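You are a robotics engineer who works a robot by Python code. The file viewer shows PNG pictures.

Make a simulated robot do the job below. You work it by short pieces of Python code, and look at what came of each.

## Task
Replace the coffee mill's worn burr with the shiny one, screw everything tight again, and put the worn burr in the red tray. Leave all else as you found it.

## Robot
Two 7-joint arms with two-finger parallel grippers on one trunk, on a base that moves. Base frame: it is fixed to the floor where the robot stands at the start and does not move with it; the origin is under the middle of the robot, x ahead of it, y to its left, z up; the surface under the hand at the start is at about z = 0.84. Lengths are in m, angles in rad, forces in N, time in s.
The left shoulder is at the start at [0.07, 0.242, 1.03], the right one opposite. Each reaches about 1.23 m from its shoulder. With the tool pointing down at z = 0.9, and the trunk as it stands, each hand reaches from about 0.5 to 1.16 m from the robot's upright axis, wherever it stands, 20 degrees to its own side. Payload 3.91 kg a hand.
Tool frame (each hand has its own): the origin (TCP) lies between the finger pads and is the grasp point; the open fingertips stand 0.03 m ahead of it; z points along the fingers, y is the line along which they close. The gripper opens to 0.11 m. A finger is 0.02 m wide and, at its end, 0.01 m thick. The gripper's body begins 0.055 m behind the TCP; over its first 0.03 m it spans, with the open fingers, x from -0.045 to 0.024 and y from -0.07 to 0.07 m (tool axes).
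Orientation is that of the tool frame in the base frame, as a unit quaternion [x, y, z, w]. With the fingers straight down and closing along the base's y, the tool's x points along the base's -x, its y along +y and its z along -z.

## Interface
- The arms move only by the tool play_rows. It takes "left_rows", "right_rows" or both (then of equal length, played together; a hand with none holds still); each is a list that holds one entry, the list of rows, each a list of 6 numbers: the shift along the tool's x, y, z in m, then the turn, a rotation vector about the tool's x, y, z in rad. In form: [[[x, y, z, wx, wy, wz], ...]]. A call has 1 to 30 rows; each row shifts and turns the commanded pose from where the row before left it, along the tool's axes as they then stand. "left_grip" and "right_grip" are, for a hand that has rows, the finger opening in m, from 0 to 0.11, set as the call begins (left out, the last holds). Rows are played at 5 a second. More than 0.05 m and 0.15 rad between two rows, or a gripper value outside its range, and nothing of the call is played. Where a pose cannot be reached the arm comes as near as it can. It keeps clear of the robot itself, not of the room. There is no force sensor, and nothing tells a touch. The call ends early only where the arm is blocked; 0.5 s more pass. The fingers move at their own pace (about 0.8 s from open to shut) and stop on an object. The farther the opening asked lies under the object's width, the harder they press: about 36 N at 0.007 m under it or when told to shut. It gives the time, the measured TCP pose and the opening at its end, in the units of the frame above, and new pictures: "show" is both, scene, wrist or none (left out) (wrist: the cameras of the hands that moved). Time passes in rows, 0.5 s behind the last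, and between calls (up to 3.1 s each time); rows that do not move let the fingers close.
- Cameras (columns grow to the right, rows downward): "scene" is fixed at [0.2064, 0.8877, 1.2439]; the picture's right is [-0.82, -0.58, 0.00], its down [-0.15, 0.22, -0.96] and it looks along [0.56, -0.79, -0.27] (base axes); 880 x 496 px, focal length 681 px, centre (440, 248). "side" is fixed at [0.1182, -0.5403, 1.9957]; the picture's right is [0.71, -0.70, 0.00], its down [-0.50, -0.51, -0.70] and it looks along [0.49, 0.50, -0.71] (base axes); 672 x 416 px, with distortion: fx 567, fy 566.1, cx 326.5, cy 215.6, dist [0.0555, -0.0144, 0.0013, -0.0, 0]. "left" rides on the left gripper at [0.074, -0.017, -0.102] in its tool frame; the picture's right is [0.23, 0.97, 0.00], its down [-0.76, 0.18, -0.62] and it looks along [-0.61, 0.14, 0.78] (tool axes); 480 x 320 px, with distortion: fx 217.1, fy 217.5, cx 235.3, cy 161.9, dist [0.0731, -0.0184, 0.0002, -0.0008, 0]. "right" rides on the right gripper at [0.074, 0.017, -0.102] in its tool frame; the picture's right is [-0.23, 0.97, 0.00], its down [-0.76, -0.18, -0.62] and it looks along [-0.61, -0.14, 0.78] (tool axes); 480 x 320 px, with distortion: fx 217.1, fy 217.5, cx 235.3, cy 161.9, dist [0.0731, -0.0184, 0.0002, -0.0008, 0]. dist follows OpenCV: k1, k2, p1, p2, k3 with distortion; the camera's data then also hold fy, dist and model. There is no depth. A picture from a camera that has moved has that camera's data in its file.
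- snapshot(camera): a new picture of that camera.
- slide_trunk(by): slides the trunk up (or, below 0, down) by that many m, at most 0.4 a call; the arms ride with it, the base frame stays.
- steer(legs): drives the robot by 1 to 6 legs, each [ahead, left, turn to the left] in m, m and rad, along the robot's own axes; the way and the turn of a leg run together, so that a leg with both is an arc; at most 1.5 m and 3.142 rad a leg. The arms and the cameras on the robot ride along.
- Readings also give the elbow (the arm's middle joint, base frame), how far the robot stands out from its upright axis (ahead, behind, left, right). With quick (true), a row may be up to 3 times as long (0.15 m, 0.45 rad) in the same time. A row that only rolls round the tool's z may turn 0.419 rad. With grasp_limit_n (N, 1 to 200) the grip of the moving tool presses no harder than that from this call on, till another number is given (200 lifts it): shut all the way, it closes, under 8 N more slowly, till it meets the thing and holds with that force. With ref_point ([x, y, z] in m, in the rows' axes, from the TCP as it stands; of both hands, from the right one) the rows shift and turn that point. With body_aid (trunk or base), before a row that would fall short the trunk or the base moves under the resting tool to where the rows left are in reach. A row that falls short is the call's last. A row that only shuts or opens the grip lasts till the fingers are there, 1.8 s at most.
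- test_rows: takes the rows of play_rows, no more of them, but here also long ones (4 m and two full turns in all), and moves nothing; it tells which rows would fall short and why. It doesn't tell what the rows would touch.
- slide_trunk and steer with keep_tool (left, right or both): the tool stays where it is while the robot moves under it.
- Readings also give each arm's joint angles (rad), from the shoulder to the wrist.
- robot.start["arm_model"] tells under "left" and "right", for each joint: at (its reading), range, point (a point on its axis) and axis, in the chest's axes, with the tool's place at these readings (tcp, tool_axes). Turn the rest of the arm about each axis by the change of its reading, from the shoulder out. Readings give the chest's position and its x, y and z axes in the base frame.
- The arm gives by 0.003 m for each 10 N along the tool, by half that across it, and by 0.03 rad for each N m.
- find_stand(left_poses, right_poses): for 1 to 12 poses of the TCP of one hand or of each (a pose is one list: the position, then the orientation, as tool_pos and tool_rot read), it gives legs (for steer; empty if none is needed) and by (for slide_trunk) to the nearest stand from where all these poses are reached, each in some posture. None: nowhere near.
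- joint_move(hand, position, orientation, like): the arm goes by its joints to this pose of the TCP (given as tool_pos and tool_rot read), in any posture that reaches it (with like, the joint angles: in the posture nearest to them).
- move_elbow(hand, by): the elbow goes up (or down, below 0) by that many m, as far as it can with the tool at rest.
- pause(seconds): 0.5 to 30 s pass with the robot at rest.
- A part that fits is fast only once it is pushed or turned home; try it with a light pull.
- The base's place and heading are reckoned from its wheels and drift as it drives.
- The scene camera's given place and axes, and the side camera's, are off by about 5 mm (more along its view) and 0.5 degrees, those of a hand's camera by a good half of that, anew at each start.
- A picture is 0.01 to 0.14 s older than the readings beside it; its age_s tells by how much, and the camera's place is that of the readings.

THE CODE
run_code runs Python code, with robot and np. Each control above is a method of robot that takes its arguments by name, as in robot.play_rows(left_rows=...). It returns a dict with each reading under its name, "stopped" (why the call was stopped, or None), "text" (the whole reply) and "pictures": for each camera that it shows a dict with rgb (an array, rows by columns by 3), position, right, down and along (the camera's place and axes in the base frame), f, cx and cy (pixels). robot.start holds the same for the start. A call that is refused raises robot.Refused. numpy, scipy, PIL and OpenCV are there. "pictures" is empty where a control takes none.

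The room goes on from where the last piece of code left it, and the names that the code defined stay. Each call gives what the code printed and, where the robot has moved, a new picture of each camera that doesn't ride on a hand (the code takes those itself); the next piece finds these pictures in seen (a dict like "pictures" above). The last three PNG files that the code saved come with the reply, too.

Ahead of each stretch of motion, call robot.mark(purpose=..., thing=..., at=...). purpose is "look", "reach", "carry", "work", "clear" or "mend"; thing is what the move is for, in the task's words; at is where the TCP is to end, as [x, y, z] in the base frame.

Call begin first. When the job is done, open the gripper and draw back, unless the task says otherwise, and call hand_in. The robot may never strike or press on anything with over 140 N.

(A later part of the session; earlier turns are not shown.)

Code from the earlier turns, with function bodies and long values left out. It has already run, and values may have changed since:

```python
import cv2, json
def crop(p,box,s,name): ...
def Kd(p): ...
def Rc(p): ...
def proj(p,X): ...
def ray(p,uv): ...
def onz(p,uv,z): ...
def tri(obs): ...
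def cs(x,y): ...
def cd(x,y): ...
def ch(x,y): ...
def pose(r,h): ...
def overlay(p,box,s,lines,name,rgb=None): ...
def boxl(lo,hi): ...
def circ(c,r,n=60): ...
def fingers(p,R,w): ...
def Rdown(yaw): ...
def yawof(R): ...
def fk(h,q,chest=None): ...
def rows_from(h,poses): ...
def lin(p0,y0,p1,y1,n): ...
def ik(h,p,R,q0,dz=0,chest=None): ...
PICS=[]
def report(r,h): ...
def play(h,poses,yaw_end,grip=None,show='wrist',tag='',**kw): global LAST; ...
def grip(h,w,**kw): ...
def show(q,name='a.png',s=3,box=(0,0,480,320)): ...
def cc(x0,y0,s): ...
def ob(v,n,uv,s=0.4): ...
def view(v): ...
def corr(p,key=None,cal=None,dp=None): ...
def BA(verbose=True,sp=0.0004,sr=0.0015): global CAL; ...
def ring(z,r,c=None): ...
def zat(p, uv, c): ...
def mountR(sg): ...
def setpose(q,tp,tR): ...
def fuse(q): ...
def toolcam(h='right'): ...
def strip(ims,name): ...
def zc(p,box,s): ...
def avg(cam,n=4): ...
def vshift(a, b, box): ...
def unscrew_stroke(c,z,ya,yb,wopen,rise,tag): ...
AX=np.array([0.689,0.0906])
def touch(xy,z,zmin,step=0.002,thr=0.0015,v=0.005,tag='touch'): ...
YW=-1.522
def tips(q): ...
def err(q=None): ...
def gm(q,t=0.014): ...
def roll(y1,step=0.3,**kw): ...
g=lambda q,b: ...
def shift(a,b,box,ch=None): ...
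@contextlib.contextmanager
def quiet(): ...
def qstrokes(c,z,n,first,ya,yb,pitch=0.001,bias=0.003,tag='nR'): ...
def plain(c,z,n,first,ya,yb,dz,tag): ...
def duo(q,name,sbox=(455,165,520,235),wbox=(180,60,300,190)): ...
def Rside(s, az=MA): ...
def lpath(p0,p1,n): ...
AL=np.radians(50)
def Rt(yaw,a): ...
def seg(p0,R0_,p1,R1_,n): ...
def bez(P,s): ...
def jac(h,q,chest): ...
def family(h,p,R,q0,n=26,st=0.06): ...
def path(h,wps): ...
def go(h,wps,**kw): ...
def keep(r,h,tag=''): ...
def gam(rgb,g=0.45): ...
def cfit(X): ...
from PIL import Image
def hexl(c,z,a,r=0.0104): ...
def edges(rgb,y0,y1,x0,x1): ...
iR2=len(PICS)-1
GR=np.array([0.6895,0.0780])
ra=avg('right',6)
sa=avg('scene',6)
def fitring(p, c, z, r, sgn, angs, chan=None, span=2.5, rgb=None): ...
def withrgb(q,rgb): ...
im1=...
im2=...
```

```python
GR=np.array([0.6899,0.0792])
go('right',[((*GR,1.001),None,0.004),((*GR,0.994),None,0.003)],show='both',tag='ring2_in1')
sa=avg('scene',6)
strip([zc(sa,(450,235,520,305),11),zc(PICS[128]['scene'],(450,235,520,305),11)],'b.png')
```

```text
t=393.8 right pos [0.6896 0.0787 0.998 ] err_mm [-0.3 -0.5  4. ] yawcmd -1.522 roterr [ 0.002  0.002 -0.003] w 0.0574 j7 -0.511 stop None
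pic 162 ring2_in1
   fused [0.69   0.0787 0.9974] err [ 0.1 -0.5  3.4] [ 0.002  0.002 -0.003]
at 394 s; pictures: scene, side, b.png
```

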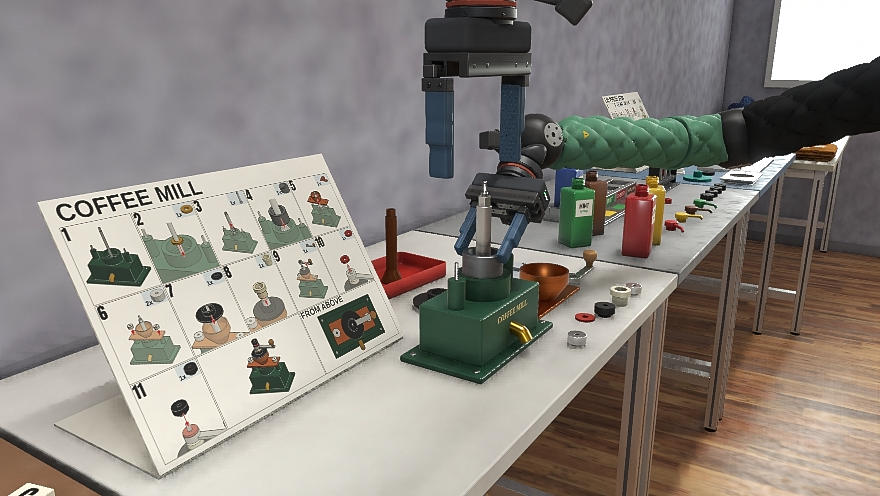

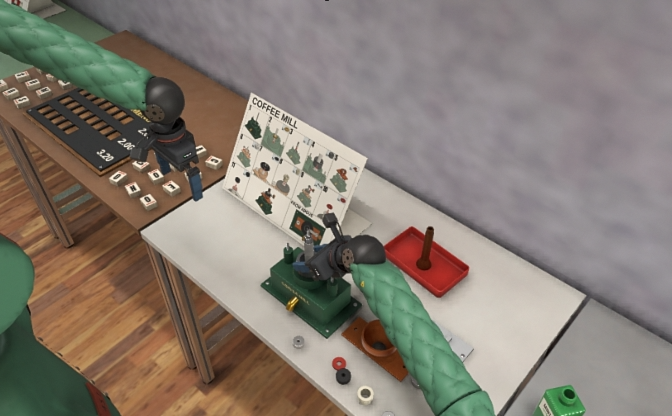

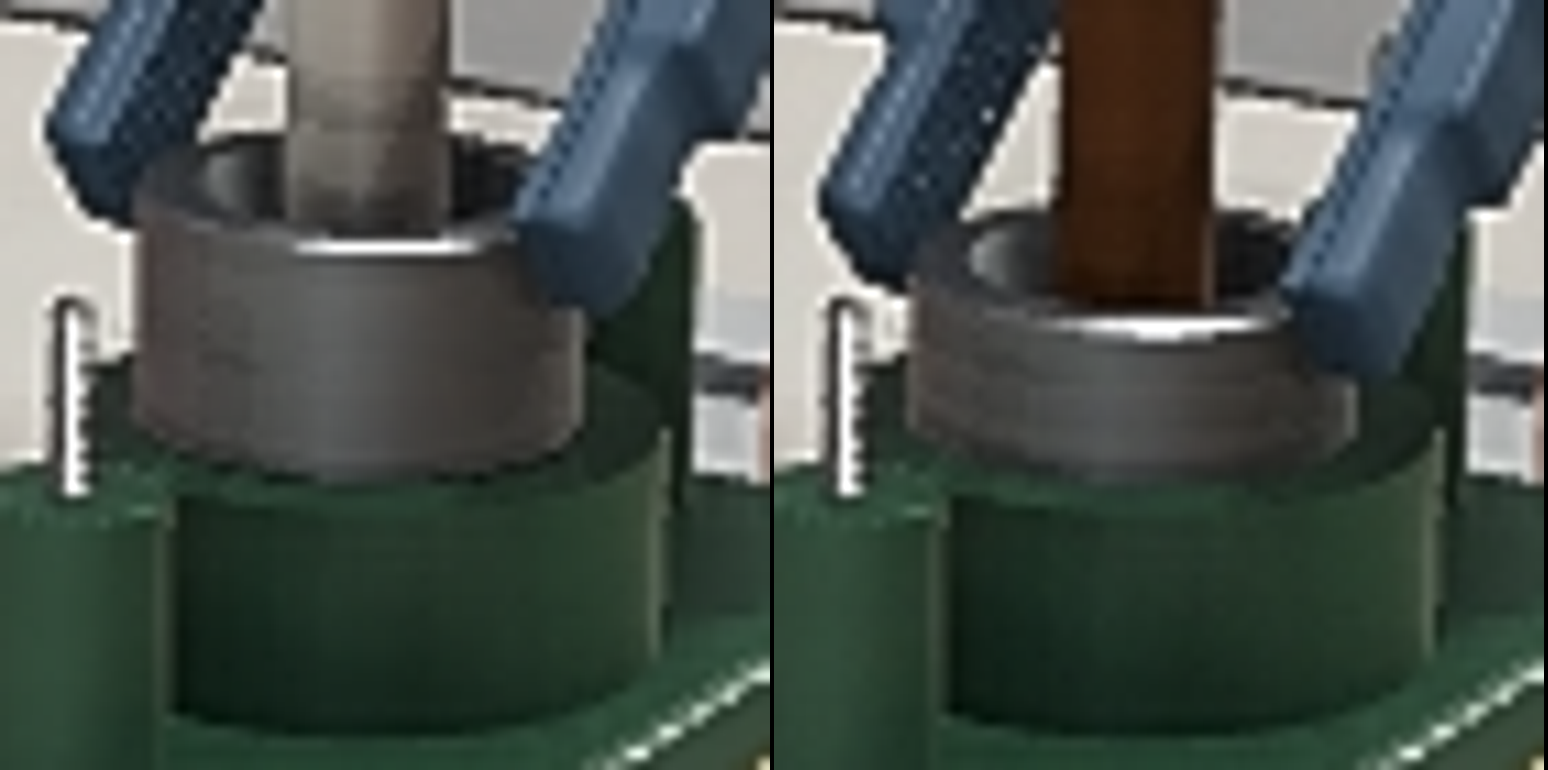

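```python
ra=avg('right',8);q=PICS[-1];c=withrgb(q,ra['rgb'])
X=fitring(c,(q['tp'][0]-0.0005,q['tp'][1]+0.0125),q['tp'][2]-0.0179,0.0215,1,list(range(185,400,6)))
X=X[X[:,3]>4];cen,r=cfit(X);print('ring inner',cen,r,len(X),'rel',cen-q['tp'][:2])
im1=overlay(c,(150,40,310,200),5,[ring(0.949,0.04),ring(0.949,0.0295),ring(1.0465,0.0105),hexl(AX,1.0605,3,0.0088)],None)
im2=overlay(corr(PICS[128]),(150,40,310,200),5,[ring(0.949,0.04),ring(0.949,0.0295),ring(1.0465,0.0105),hexl(AX,1.0605,3,0.0088)],None)
strip([im1,im2],'a.png')
strip([gam(zc(ra,(200,130,300,200),8),0.6),gam(zc(PICS[128],(200,130,300,200),8),0.6)],'b.png')
```

```text
ring inner [0.6891 0.0925] 0.021668268356503095 36 rel [-0.0009  0.0138]
at 394 s; pictures: a.png, b.png
```

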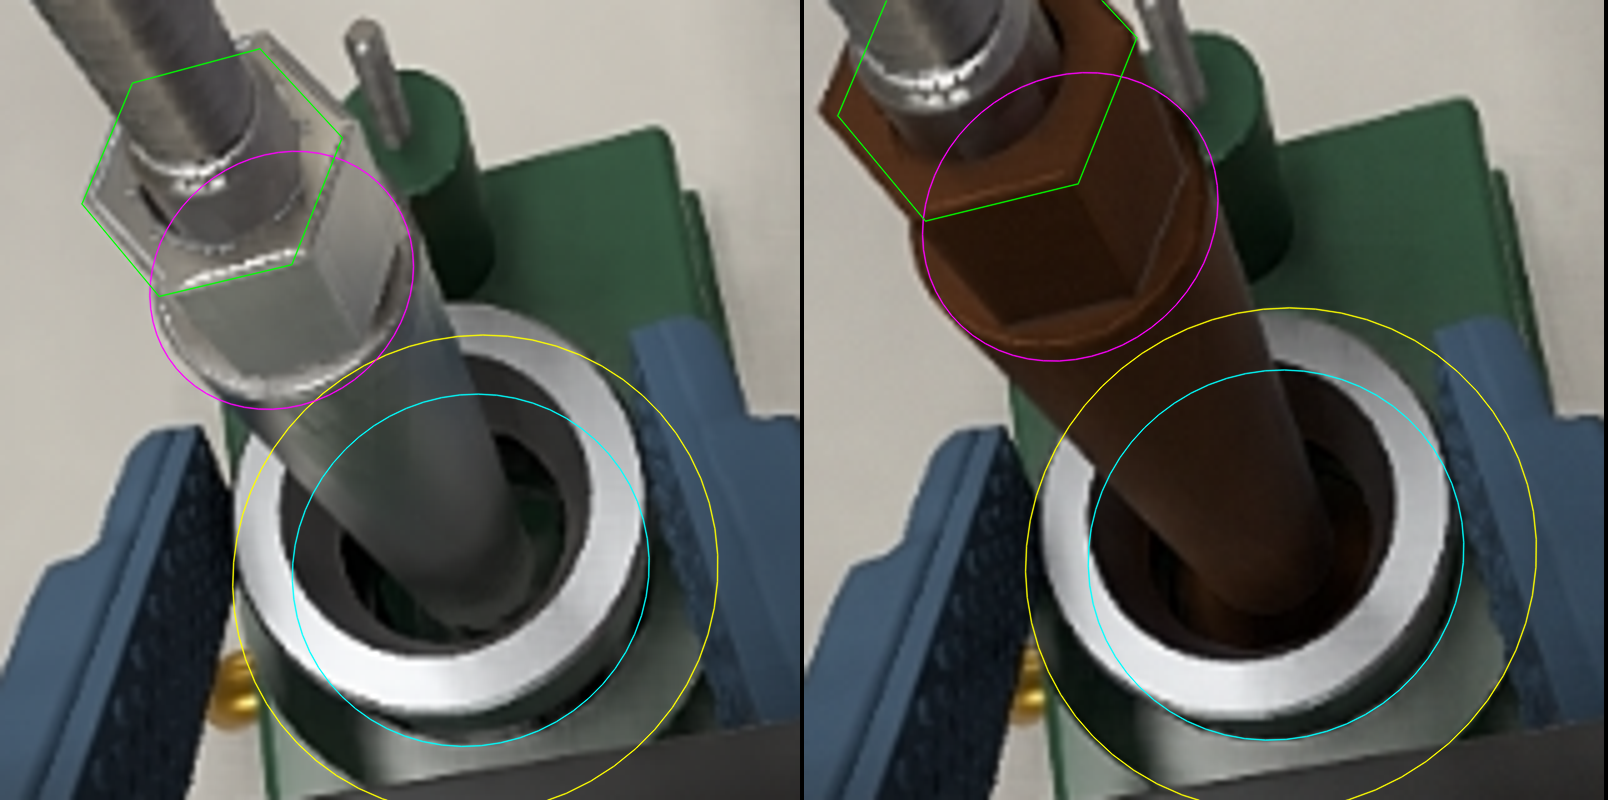

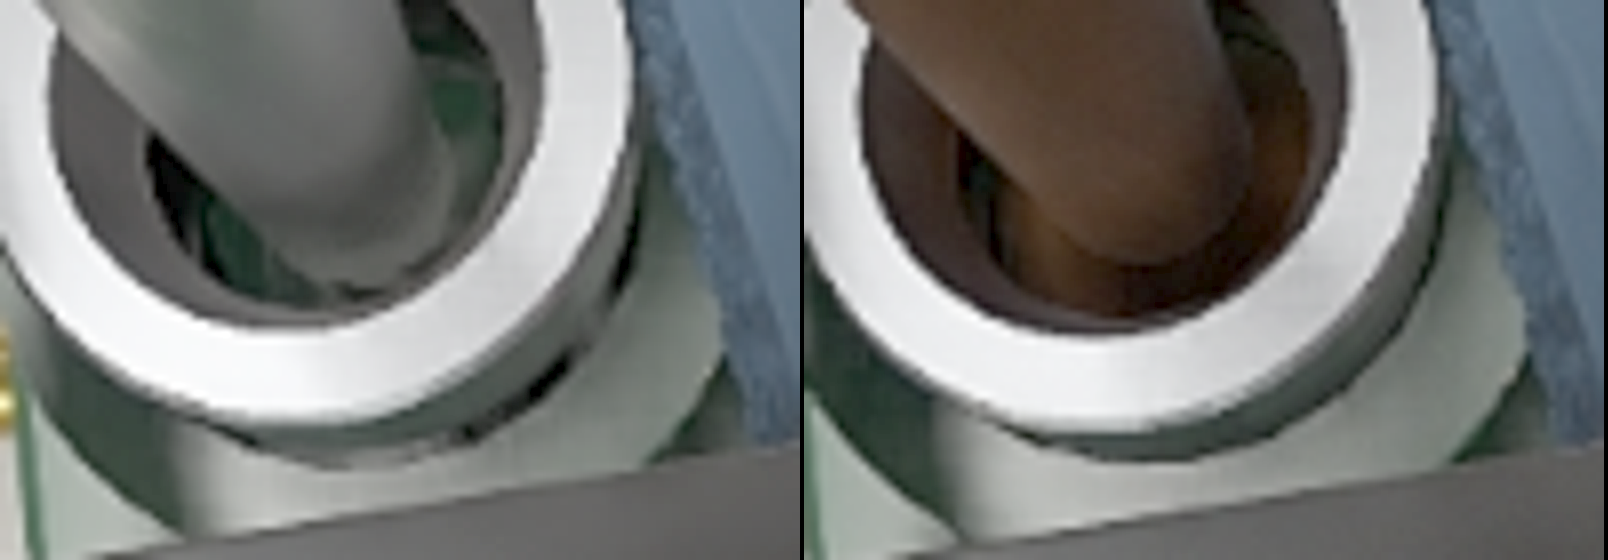

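```python
wps=[((0.6899,0.0790,0.9952),None),((0.6895,0.0785,0.9952),None),((0.6897,0.0780,0.995),None),((0.6893,0.0775,0.995),None),((0.6895,0.0771,0.9945),None)]
go('right',wps,show='both',tag='ring2_in2')
ra=avg('right',6)
strip([gam(zc(ra,(200,130,300,200),8),0.6),gam(zc(PICS[128],(200,130,300,200),8),0.6)],'b.png')
```

```text
t=395.0 right pos [0.6892 0.0783 0.9966] err_mm [-0.3  1.2  2.1] yawcmd -1.522 roterr [ 0.005  0.003 -0.004] w 0.0574 j7 -0.515 stop None
pic 163 ring2_in2
   fused [0.6892 0.0777 0.9967] err [-0.3  0.6  2.2] [ 0.005  0.003 -0.005]
at 395 s; pictures: scene, side, b.png
```

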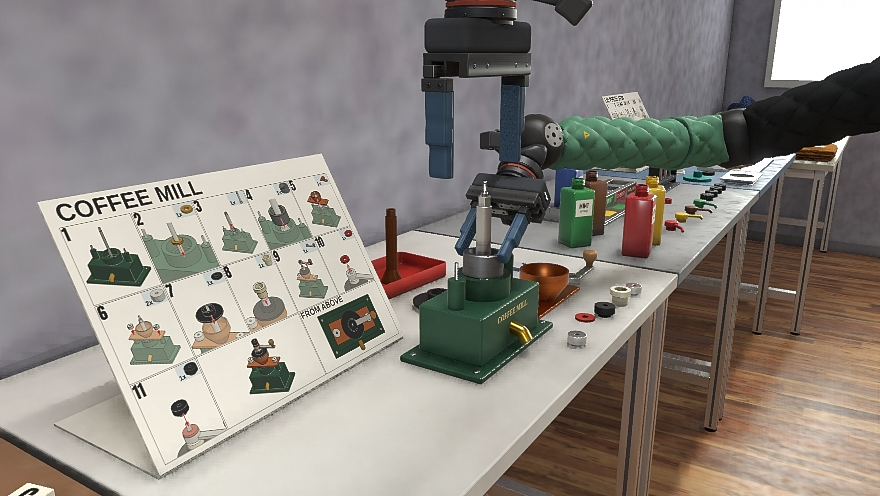

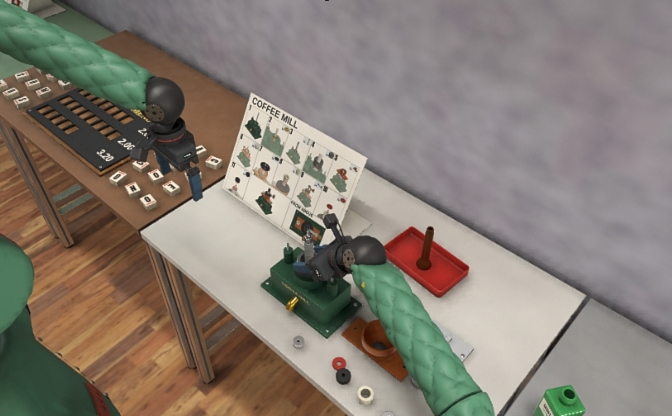

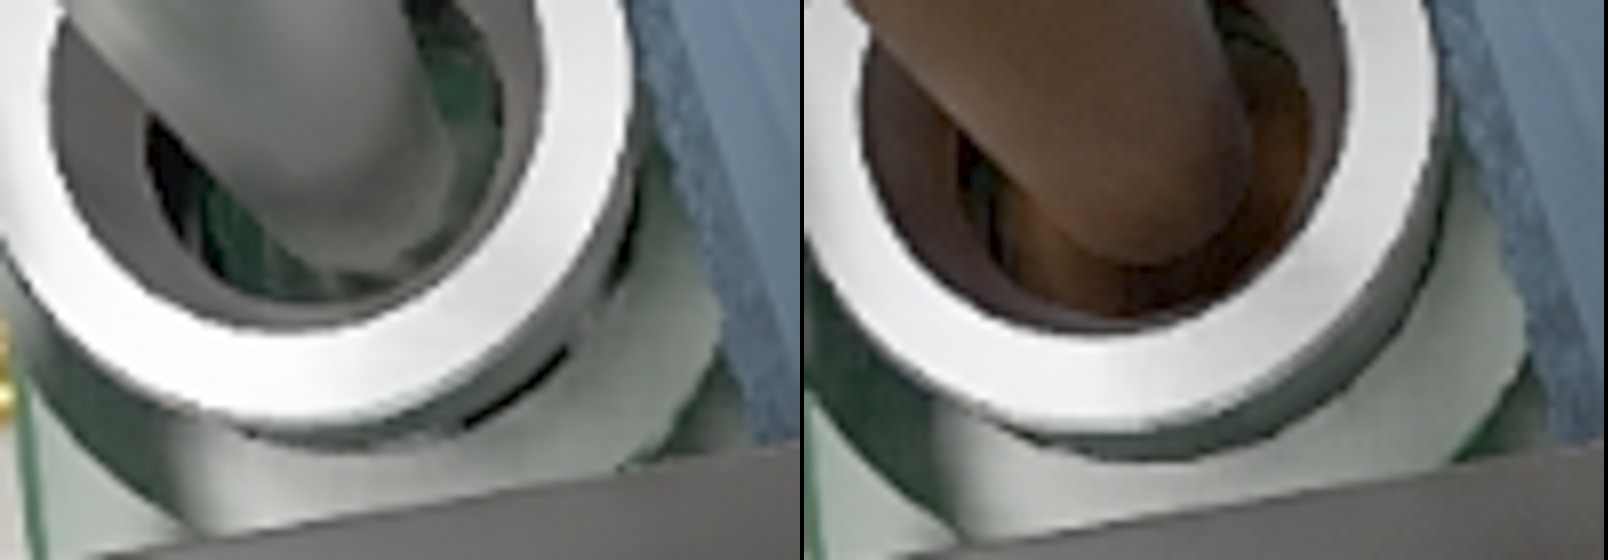

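```python
GR=np.array([0.6894,0.0775])
go('right',[((*GR,0.990),None,0.0025,AL-0.006)],show='both',tag='ring2_in3')
ra=avg('right',6);sa=avg('scene',6)
strip([zc(sa,(450,235,520,305),11),zc(PICS[128]['scene'],(450,235,520,305),11)],'a.png')
strip([gam(zc(ra,(200,130,300,200),8),0.6),gam(zc(PICS[128],(200,130,300,200),8),0.6)],'b.png')
```

```text
t=396.3 right pos [0.6902 0.0751 0.9955] err_mm [ 0.8 -2.4  5.5] yawcmd -1.522 roterr [0.    0.008 0.   ] w 0.0574 j7 -0.517 stop None
pic 164 ring2_in3
   fused [0.6901 0.0754 0.9952] err [ 0.7 -2.1  5.2] [ 0.002  0.008 -0.001]
at 396 s; pictures: scene, side, a.png, b.png
```

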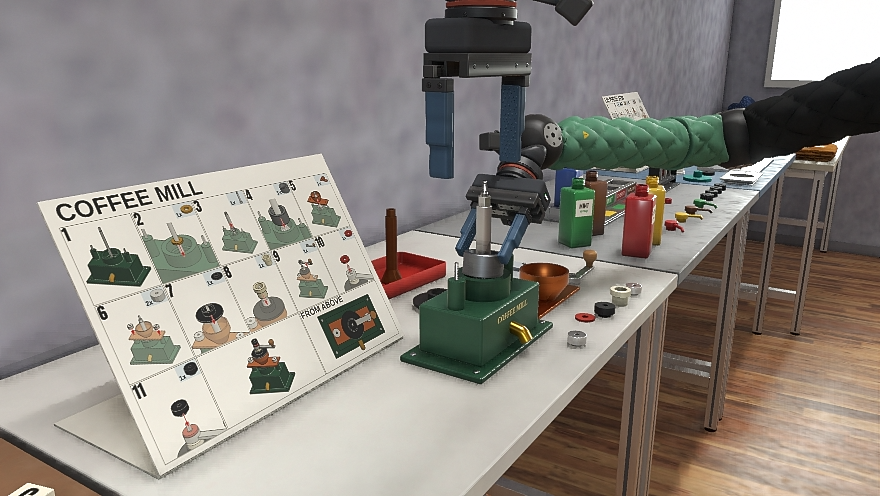

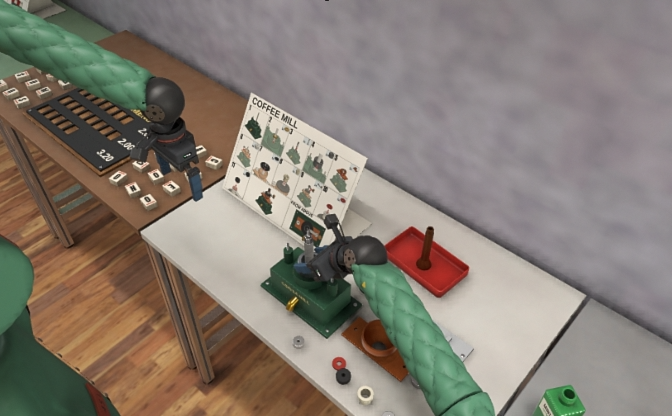

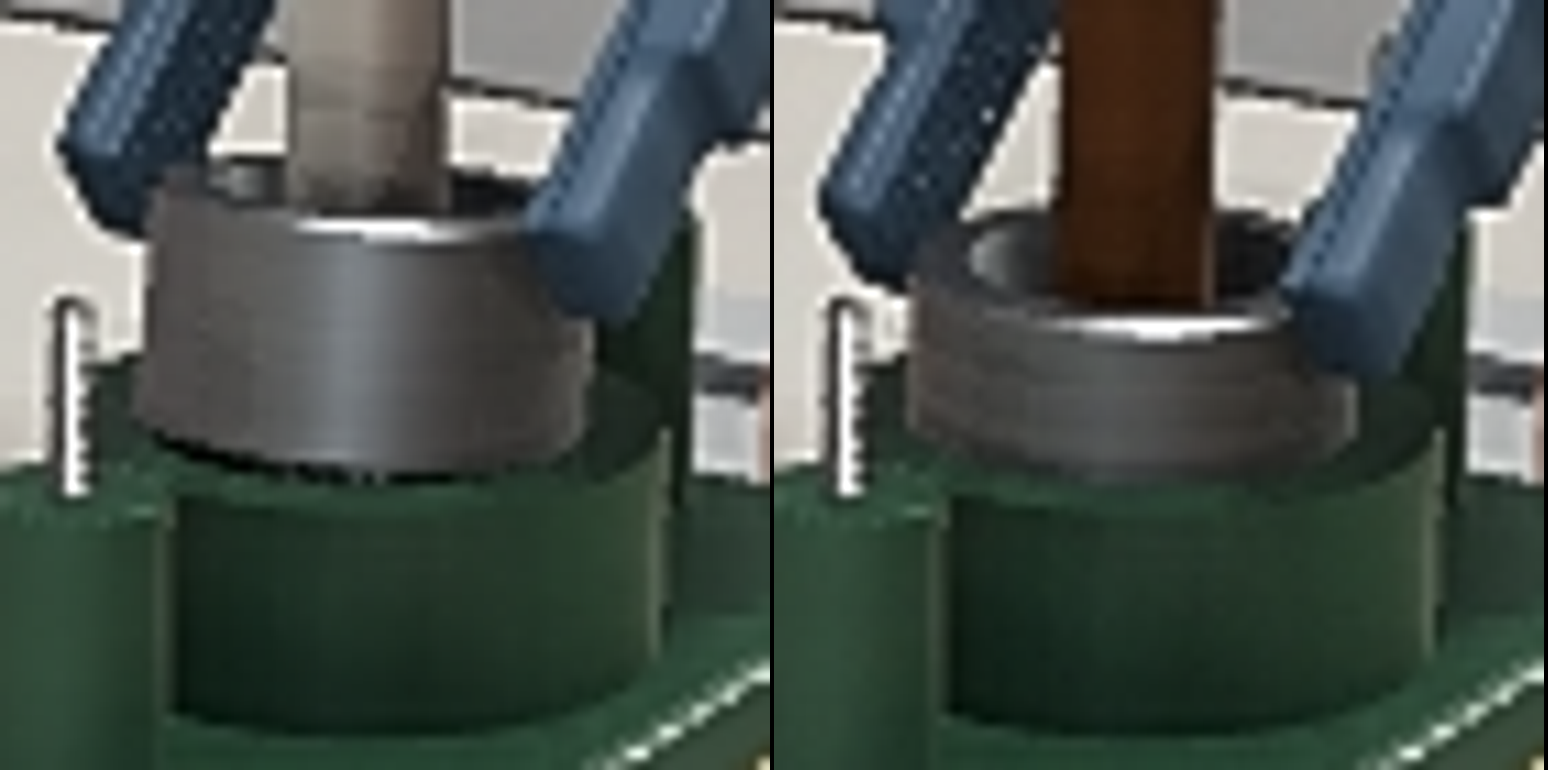

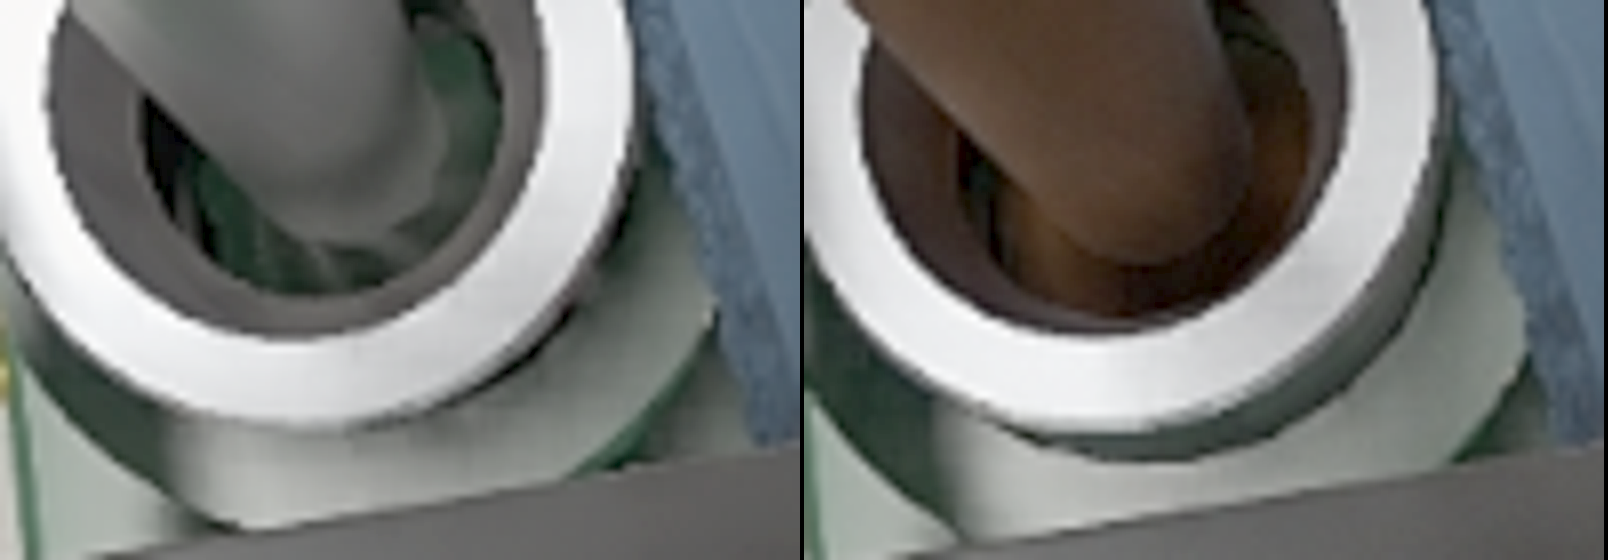

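```python
from scipy.optimize import least_squares
from scipy.ndimage import map_coordinates
def circ3(c,n,r,angs):
    n=np.array(n,float)/np.linalg.norm(n);a=np.array([1.,0,0]);a=a-n*(a@n);a/=np.linalg.norm(a);b=np.cross(n,a)
    t=np.radians(angs);return np.array(c)+r*(np.outer(np.cos(t),a)+np.outer(np.sin(t),b))
def edgepts(p,c,n,r,sgn,angs,span=2.0,thr=2.0):
    g=p['rgb'].astype(float).mean(2);out=[]
    rr=r+np.linspace(-span,span,41)/1000
    for a in angs:
        X=np.vstack([circ3(c,n,x,[a]) for x in rr]);uv=proj(p,X)
        v=map_coordinates(g,[uv[:,1],uv[:,0]],order=3);d=np.gradient(v)*sgn;k=np.argmax(d)
        if 1<k<39 and d[k]>thr: out.append(uv[k])
    return np.array(out)
def cdist(p,c,n,r,uv):
    n=np.array(n)/np.linalg.norm(n);o=np.array(p['position']);res=[]
    for u in uv:
        v=ray(p,u);X=o+v*((c-o)@n)/(v@n);res.append(np.linalg.norm(X-c)-r)
    return np.array(res)*1e3
def ringpose(p,c0,th0,rb=None,it=3):
    x=np.r_[c0,th0,0.0]
    for i in range(it):
        n=np.array([x[4],-np.sin(x[3]),np.cos(x[3])]);c=x[:3]
        e1=edgepts(p,c,n,0.0216,1,range(185,420,5),span=2.5 if i==0 else 1.2)
        e2=edgepts(p,c-n*0.030,n,rb or 0.0216,1,range(185,215,4),span=2.5,thr=0.8)
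        def f(x):
            n=np.array([x[4],-np.sin(x[3]),np.cos(x[3])]);n/=np.linalg.norm(n)
            return np.r_[cdist(p,x[:3],n,0.0216,e1),x[4]*100]
        s=least_squares(f,x,loss='soft_l1',f_scale=0.1,x_scale=[1e-3]*3+[.02,.02]);x=s.x
    return x,np.std(s.fun)
q=PICS[-1];c=withrgb(q,ra['rgb'])
x,sd=ringpose(c,q['tp']+[-0.0009,0.0135,-0.018],0.1);print(x,sd,x[:3]-q['tp'])
q0=PICS[161];x0,sd=ringpose(corr(q0),q0['tp']+[-0.0009,0.0135,-0.018],0.0);print(x0,sd,x0[:3]-q0['tp'])
def rl(x,h=0.030):
    n=np.array([x[4],-np.sin(x[3]),np.cos(x[3])]);A=np.arange(0,361,5)
    return [circ3(x[:3],n,0.0216,A),circ3(x[:3],n,0.029,A),circ3(x[:3]-n*h,n,0.0216,A),circ3(x[:3]-n*h,n,0.029,A)]
strip([overlay(c,(180,90,300,200),6.5,rl(x),None,gam(c['rgb'],.6)),overlay(corr(q0),(180,90,300,200),6.5,rl(x0),None,gam(q0['rgb'],.6))],'a.png')
strip([overlay(corr(sa),(450,235,520,305),11,rl(x),None),overlay(corr(q0['scene']),(450,235,520,305),11,rl(x0),None)],'b.png')
```

```text
[0.6892 0.0883 0.9782 0.124  0.0002] 0.08964558762397641 [-0.0009  0.0129 -0.0169]
[0.6879 0.0899 0.9855 0.0023 0.    ] 0.061033160345762644 [-0.0008  0.0136 -0.0173]
at 396 s; pictures: a.png, b.png
```

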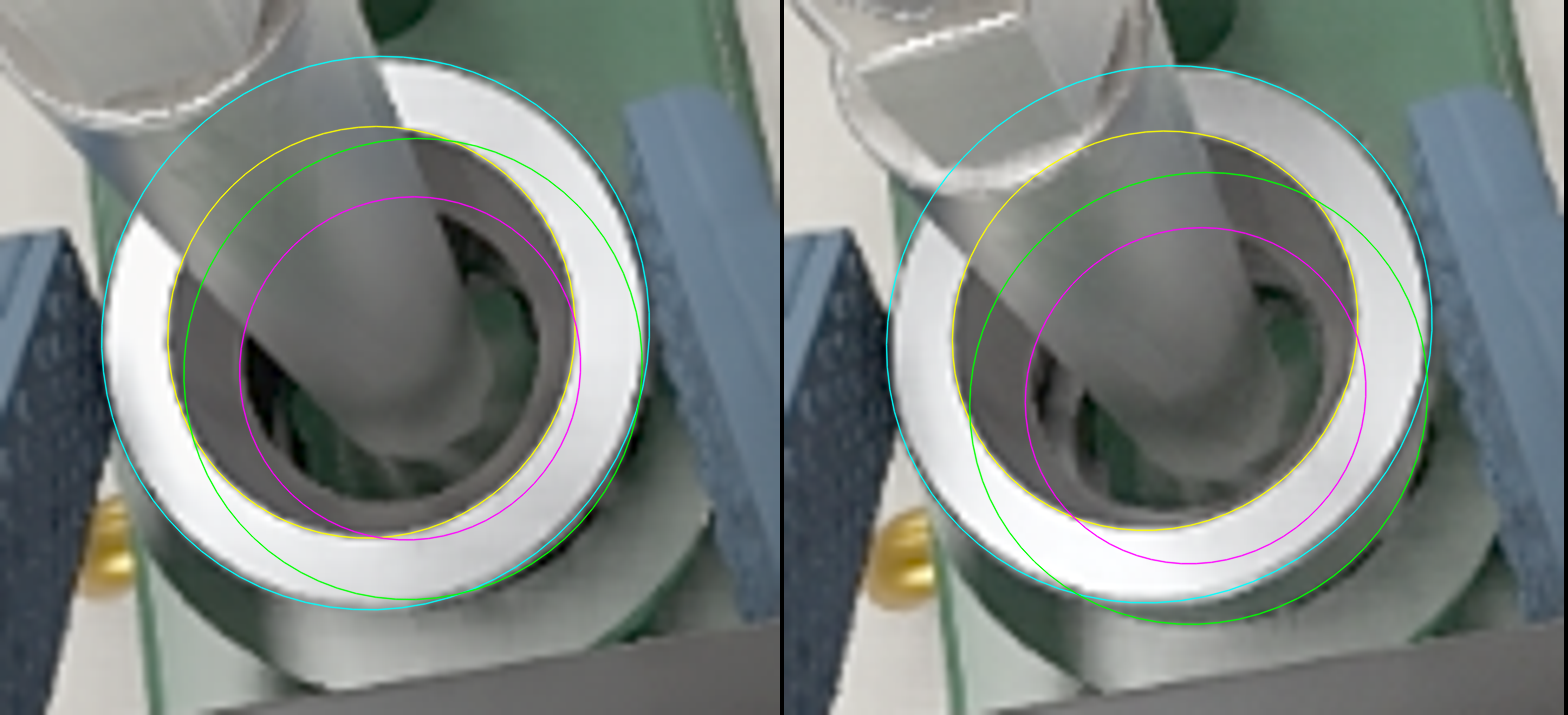

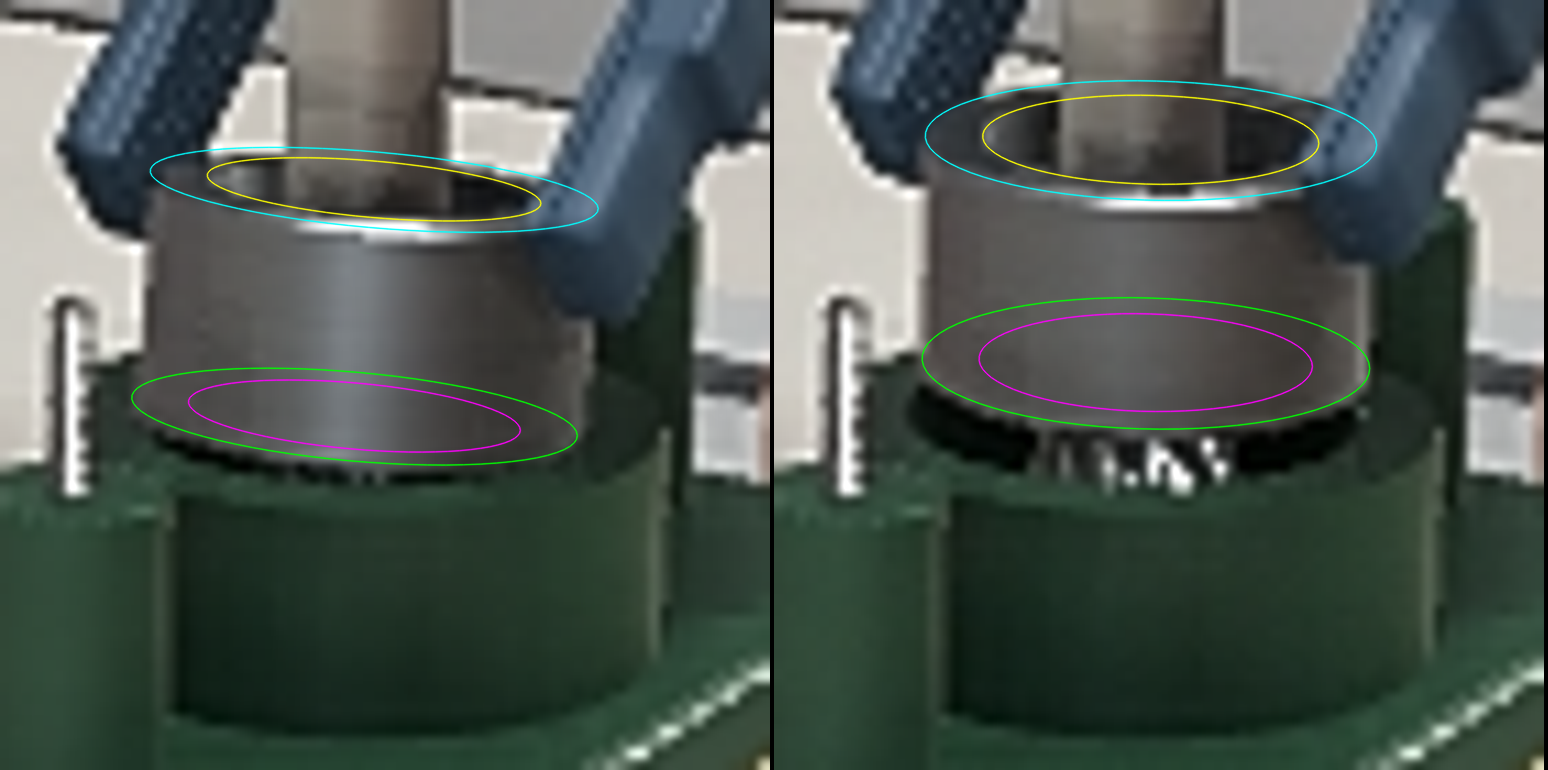

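```python
def polar(p,c,z,r0,r1,a0,a1,g=0.6):
    A=np.radians(np.arange(a0,a1,0.25));R=np.arange(r1,r0,-0.00005)
    X=np.stack([c[0]+np.outer(R,np.cos(A)),c[1]+np.outer(R,np.sin(A)),np.full((len(R),len(A)),z)],-1)
    uv=proj(p,X.reshape(-1,3)).reshape(len(R),len(A),2).astype(np.float32)
    im=cv2.remap(gam(p['rgb'],g),uv[...,0],uv[...,1],cv2.INTER_CUBIC)
    for r in np.arange(np.ceil(r0*1000),r1*1000,1):
        y=int(round((r1-r/1000)/0.00005))
        if y<im.shape[0]:
            im[y,::(4 if r%5==0 else 16)]=(255,255,0)
            cv2.putText(im,str(int(r)),(2,y),0,0.35,(255,0,255))
    for a in range(int(np.ceil(a0/15)*15),a1,15): cv2.putText(im,str(a),(int((a-a0)*4),12),0,0.4,(255,0,0))
    return im
ims=[polar(p,AX,0.949,0.026,0.044,170,400) for p in (c,corr(PICS[163]),corr(PICS[128]))]
Image.fromarray(np.vstack(ims)).save('a.png')
```

```text
at 396 s; pictures: a.png
```

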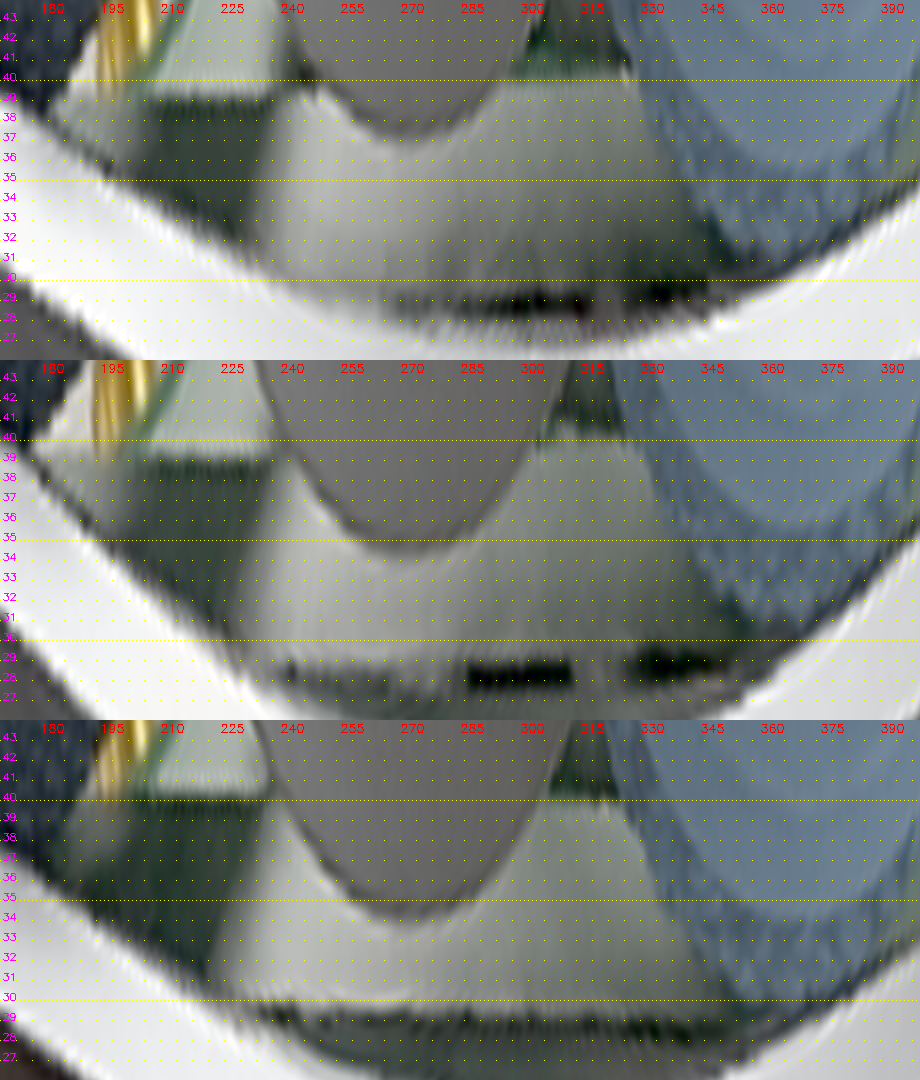

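```python
n=np.array([0,-np.sin(x[3]),np.cos(x[3])]);Bb=x[:3]-0.030*n
relT=q['tR'].inv().apply(Bb-q['tp']);print(Bb,relT)
robot.mark(purpose='mend',thing='ring burr tilted on the rim of the cup',at=[0.6898,0.080,0.995])
wps=[]
for k,(ph,zb) in enumerate([(0,0.9472),(0.025,0.9474),(0.05,0.9475),(0.075,0.9475),(0.10,0.9473),(0.12,0.9465),(0.122,0.9455)]):
    a=AL-0.006-ph;P=np.array([0.6891,0.0912,zb])-Rt(YW,a).apply(relT);wps.append((P,None,None,a));print(np.round(P,4),a)
go('right',wps,show='both',tag='ring2_level')
ra=avg('right',6);sa=avg('scene',6);q=PICS[-1];c=withrgb(q,ra['rgb'])
x2,sd=ringpose(c,q['tp']+[-0.0007,0.011,-0.018],0.0);print(x2,sd,x2[:3]-q['tp'])
strip([overlay(c,(180,90,300,200),6.5,rl(x2)[:2],None,gam(c['rgb'],.6)),overlay(corr(sa),(450,235,520,305),10,rl(x2)[1::2],None)],'a.png')
```

```text
[0.6892 0.092  0.9485] [-0.0249  0.0003  0.0428]
[0.6896 0.0747 0.9939] 0.8666646259971648
[0.6896 0.0759 0.9945] 0.8416646259971647
[0.6895 0.0771 0.995 ] 0.8166646259971647
[0.6894 0.0783 0.9953] 0.7916646259971648
[0.6894 0.0795 0.9955] 0.7666646259971648
[0.6893 0.0804 0.9949] 0.7466646259971648
[0.6893 0.0805 0.9939] 0.7446646259971648
t=397.9 right pos [0.6887 0.0809 0.9956] err_mm [-0.6  0.4  1.7] yawcmd -1.522 roterr [-0.004 -0.001 -0.   ] w 0.0574 j7 -0.426 stop None
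pic 165 ring2_level
   fused [0.6886 0.08   0.9955] err [-0.7 -0.5  1.6] [-0.003 -0.001 -0.   ]
[0.688  0.0905 0.977  0.016  0.0001] 0.08034597234545691 [-0.0006  0.0106 -0.0185]
at 398 s; pictures: scene, side, a.png
```

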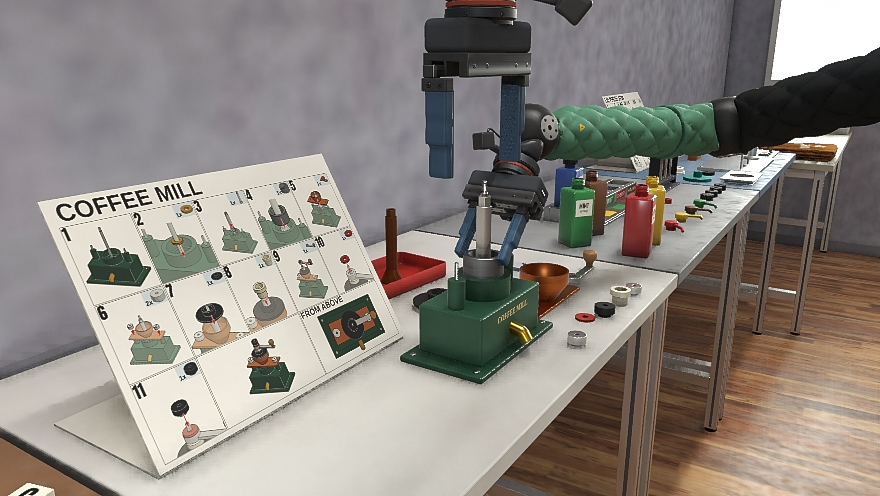

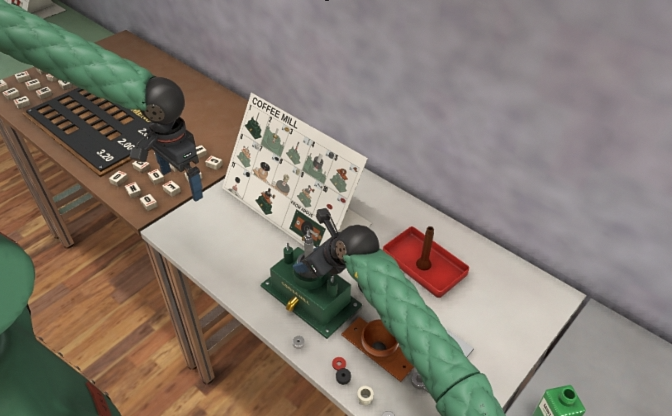

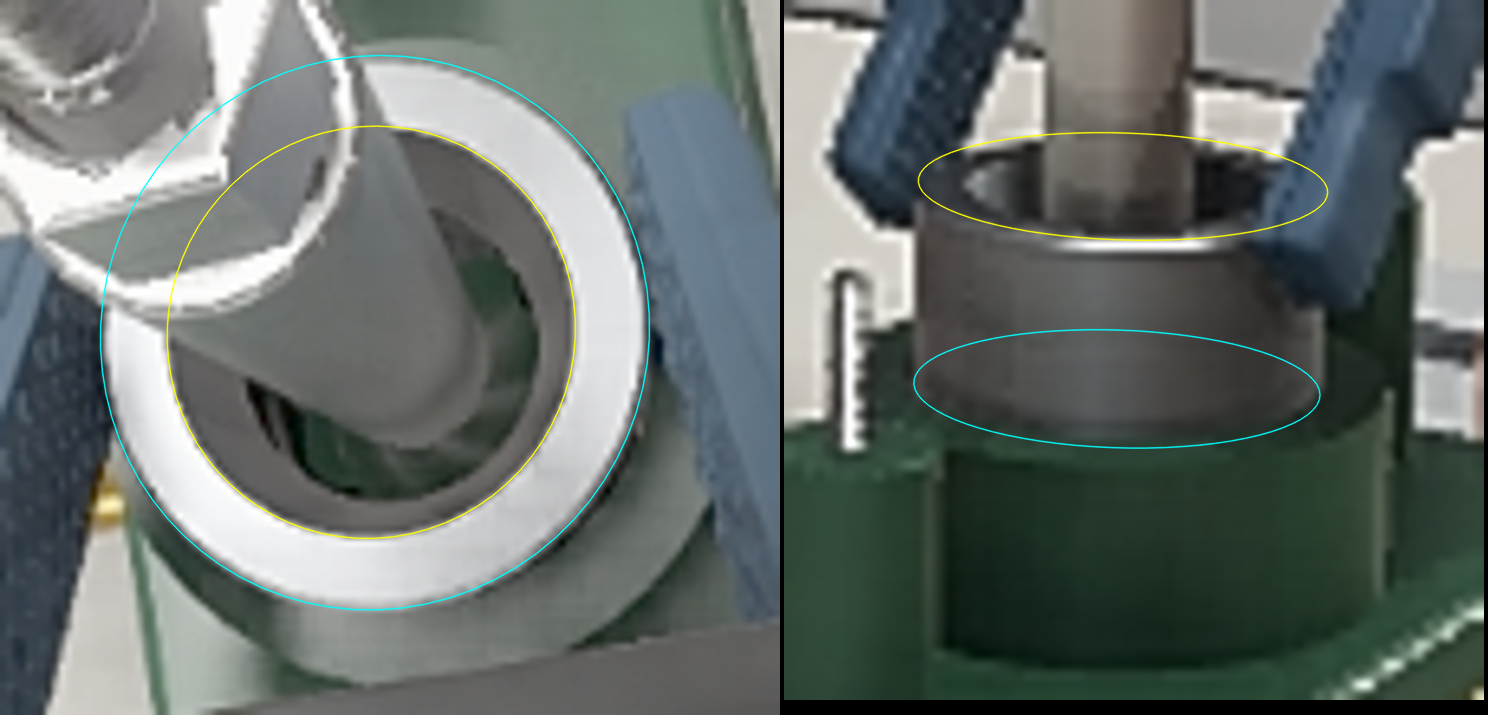

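```python
robot.mark(purpose='carry',thing='ring burr into the cup',at=[0.6893,0.0808,0.977])
AL2=0.735
go('right',[((0.6894,0.0808,0.989),None,0.0025,AL2)],show='both',tag='ring2_in4')
q=PICS[-1];x2,sd=ringpose(corr(q),q['tp']+[-0.0007,0.0106,-0.0185],0.0);print(x2,sd,x2[:3]-q['tp'])
if q['tp'][2]<0.9925:
    go('right',[((0.6894,0.0808,0.980),None,0.004)],show='both',tag='ring2_in5')
    q=PICS[-1];x2,sd=ringpose(corr(q),q['tp']+[-0.0007,0.0106,-0.0185],0.0);print(x2,sd,x2[:3]-q['tp'])
q0=PICS[127];x0,sd=ringpose(corr(q0),q0['tp']+[-0.0008,0.013,-0.018],0.0);print(x0,sd)
strip([zc(q['scene'],(450,235,520,305),11),zc(q0['scene'],(450,235,520,305),11)],'a.png')
```

```text
t=398.8 right pos [0.6885 0.0805 0.9882] err_mm [-0.9 -0.3 -0.8] yawcmd -1.522 roterr [-0.004 -0.002 -0.001] w 0.0574 j7 -0.422 stop None
pic 166 ring2_in4
   fused [0.6884 0.0803 0.9889] err [-1.  -0.5 -0.1] [-0.003 -0.003 -0.002]
[0.6878 0.0907 0.9704 0.0168 0.0001] 0.07644351176113405 [-0.0006  0.0104 -0.0185]
t=399.7 right pos [0.6893 0.0811 0.9817] err_mm [-0.1  0.3  1.7] yawcmd -1.522 roterr [-0.001 -0.004 -0.002] w 0.0574 j7 -0.426 stop None
pic 167 ring2_in5
   fused [0.6888 0.0809 0.9811] err [-0.6  0.1  1.1] [-0.001 -0.004 -0.002]
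[0.6882 0.0914 0.9625 0.0228 0.0001] 0.0744157544575815 [-0.0006  0.0104 -0.0186]
[ 0.6881  0.0911  0.9583 -0.0027 -0.    ] 0.07800573131456817
at 400 s; pictures: scene, side, a.png
```

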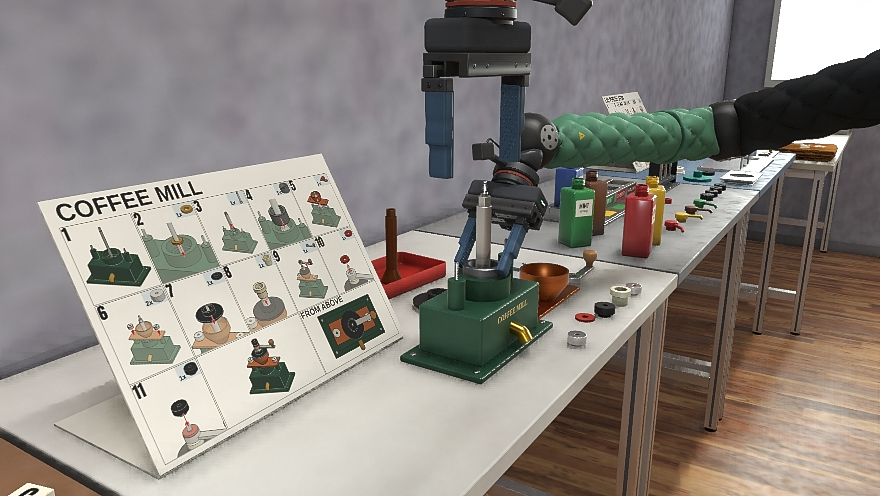

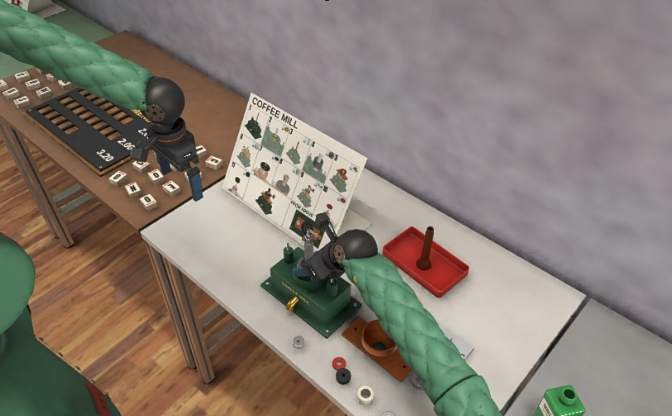

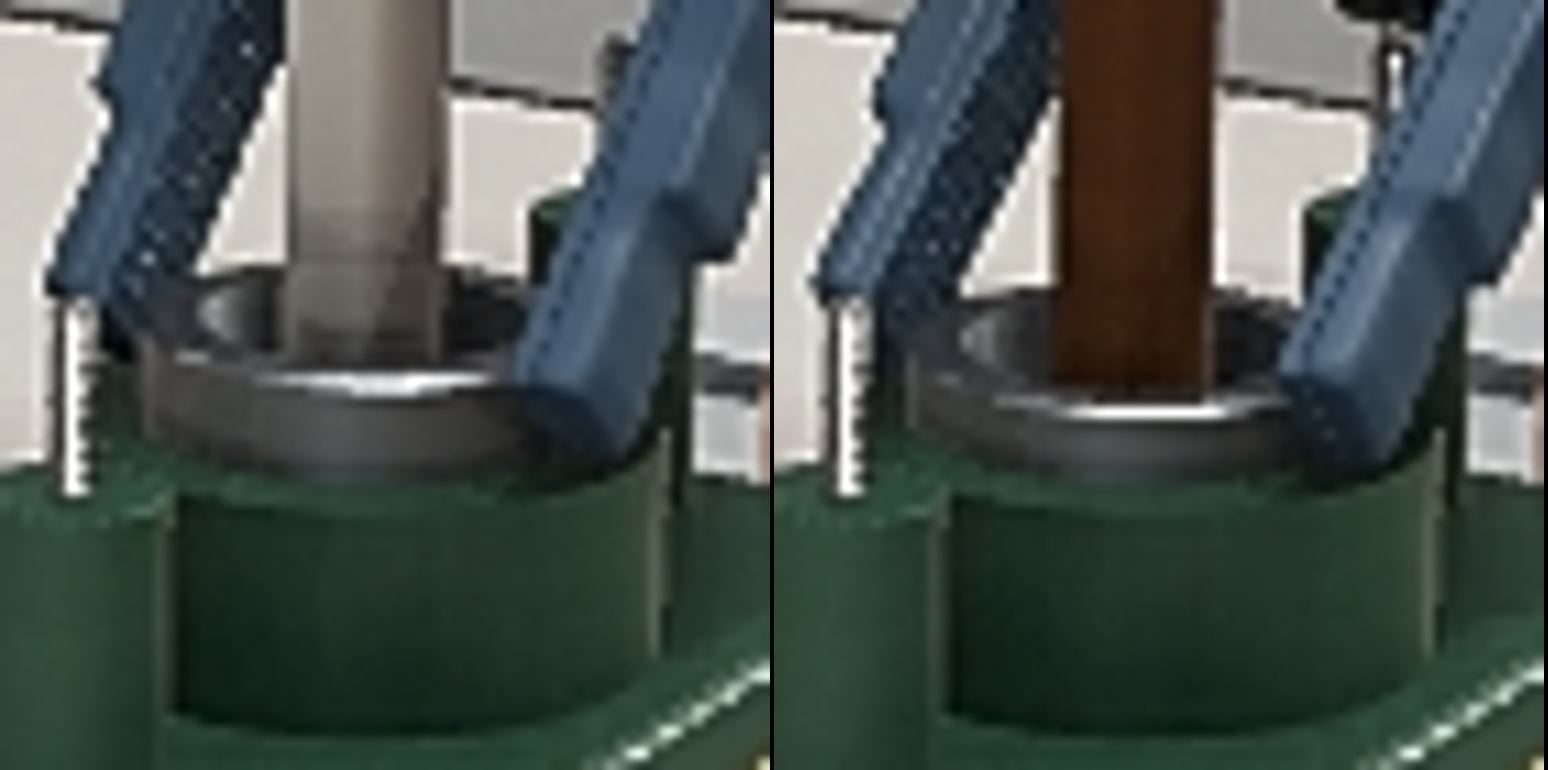

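```python
go('right',[((0.6894,0.0812,0.9772),None,0.003,0.725)],show='both',tag='ring2_in6')
q=PICS[-1];x2,sd=ringpose(corr(q),q['tp']+[-0.0007,0.0106,-0.0185],0.0);print(x2,sd,x2[:3]-q['tp'])
grip('right',0.069,show='both',tag='ring2_open')
q=PICS[-1];x2,sd=ringpose(corr(q),[0.6882,0.0912,0.9585],0.0);print(x2,sd,x2[:3]-q['tp'])
sa=avg('scene',6)
strip([zc(sa,(450,235,520,305),11),zc(PICS[126]['scene'],(450,235,520,305),11)],'a.png')
```

```text
t=400.2 right pos [0.6883 0.0817 0.9797] err_mm [-1.1  0.5  2.5] yawcmd -1.522 roterr [-0.007 -0.004 -0.002] w 0.0574 j7 -0.419 stop None
pic 168 ring2_in6
   fused [0.6884 0.081  0.9798] err [-1.  -0.2  2.6] [-0.005 -0.003 -0.003]
[ 0.6879  0.0912  0.9611 -0.0032  0.0001] 0.07668817983120121 [-0.0005  0.0102 -0.0187]
t=400.9 right pos [0.6887 0.0804 0.9793] err_mm [-0.7 -0.8  2.1] yawcmd -1.522 roterr [-0.005 -0.002 -0.003] w 0.0685 j7 -0.421 stop None
pic 169 ring2_open
   fused [0.6883 0.0805 0.9793] err [-1.1 -0.7  2.1] [-0.005 -0.002 -0.003]
[0.6888 0.0907 0.9581 0.0144 0.0001] 0.0854358089085801 [ 0.0005  0.0102 -0.0211]
at 401 s; pictures: scene, side, a.png
```

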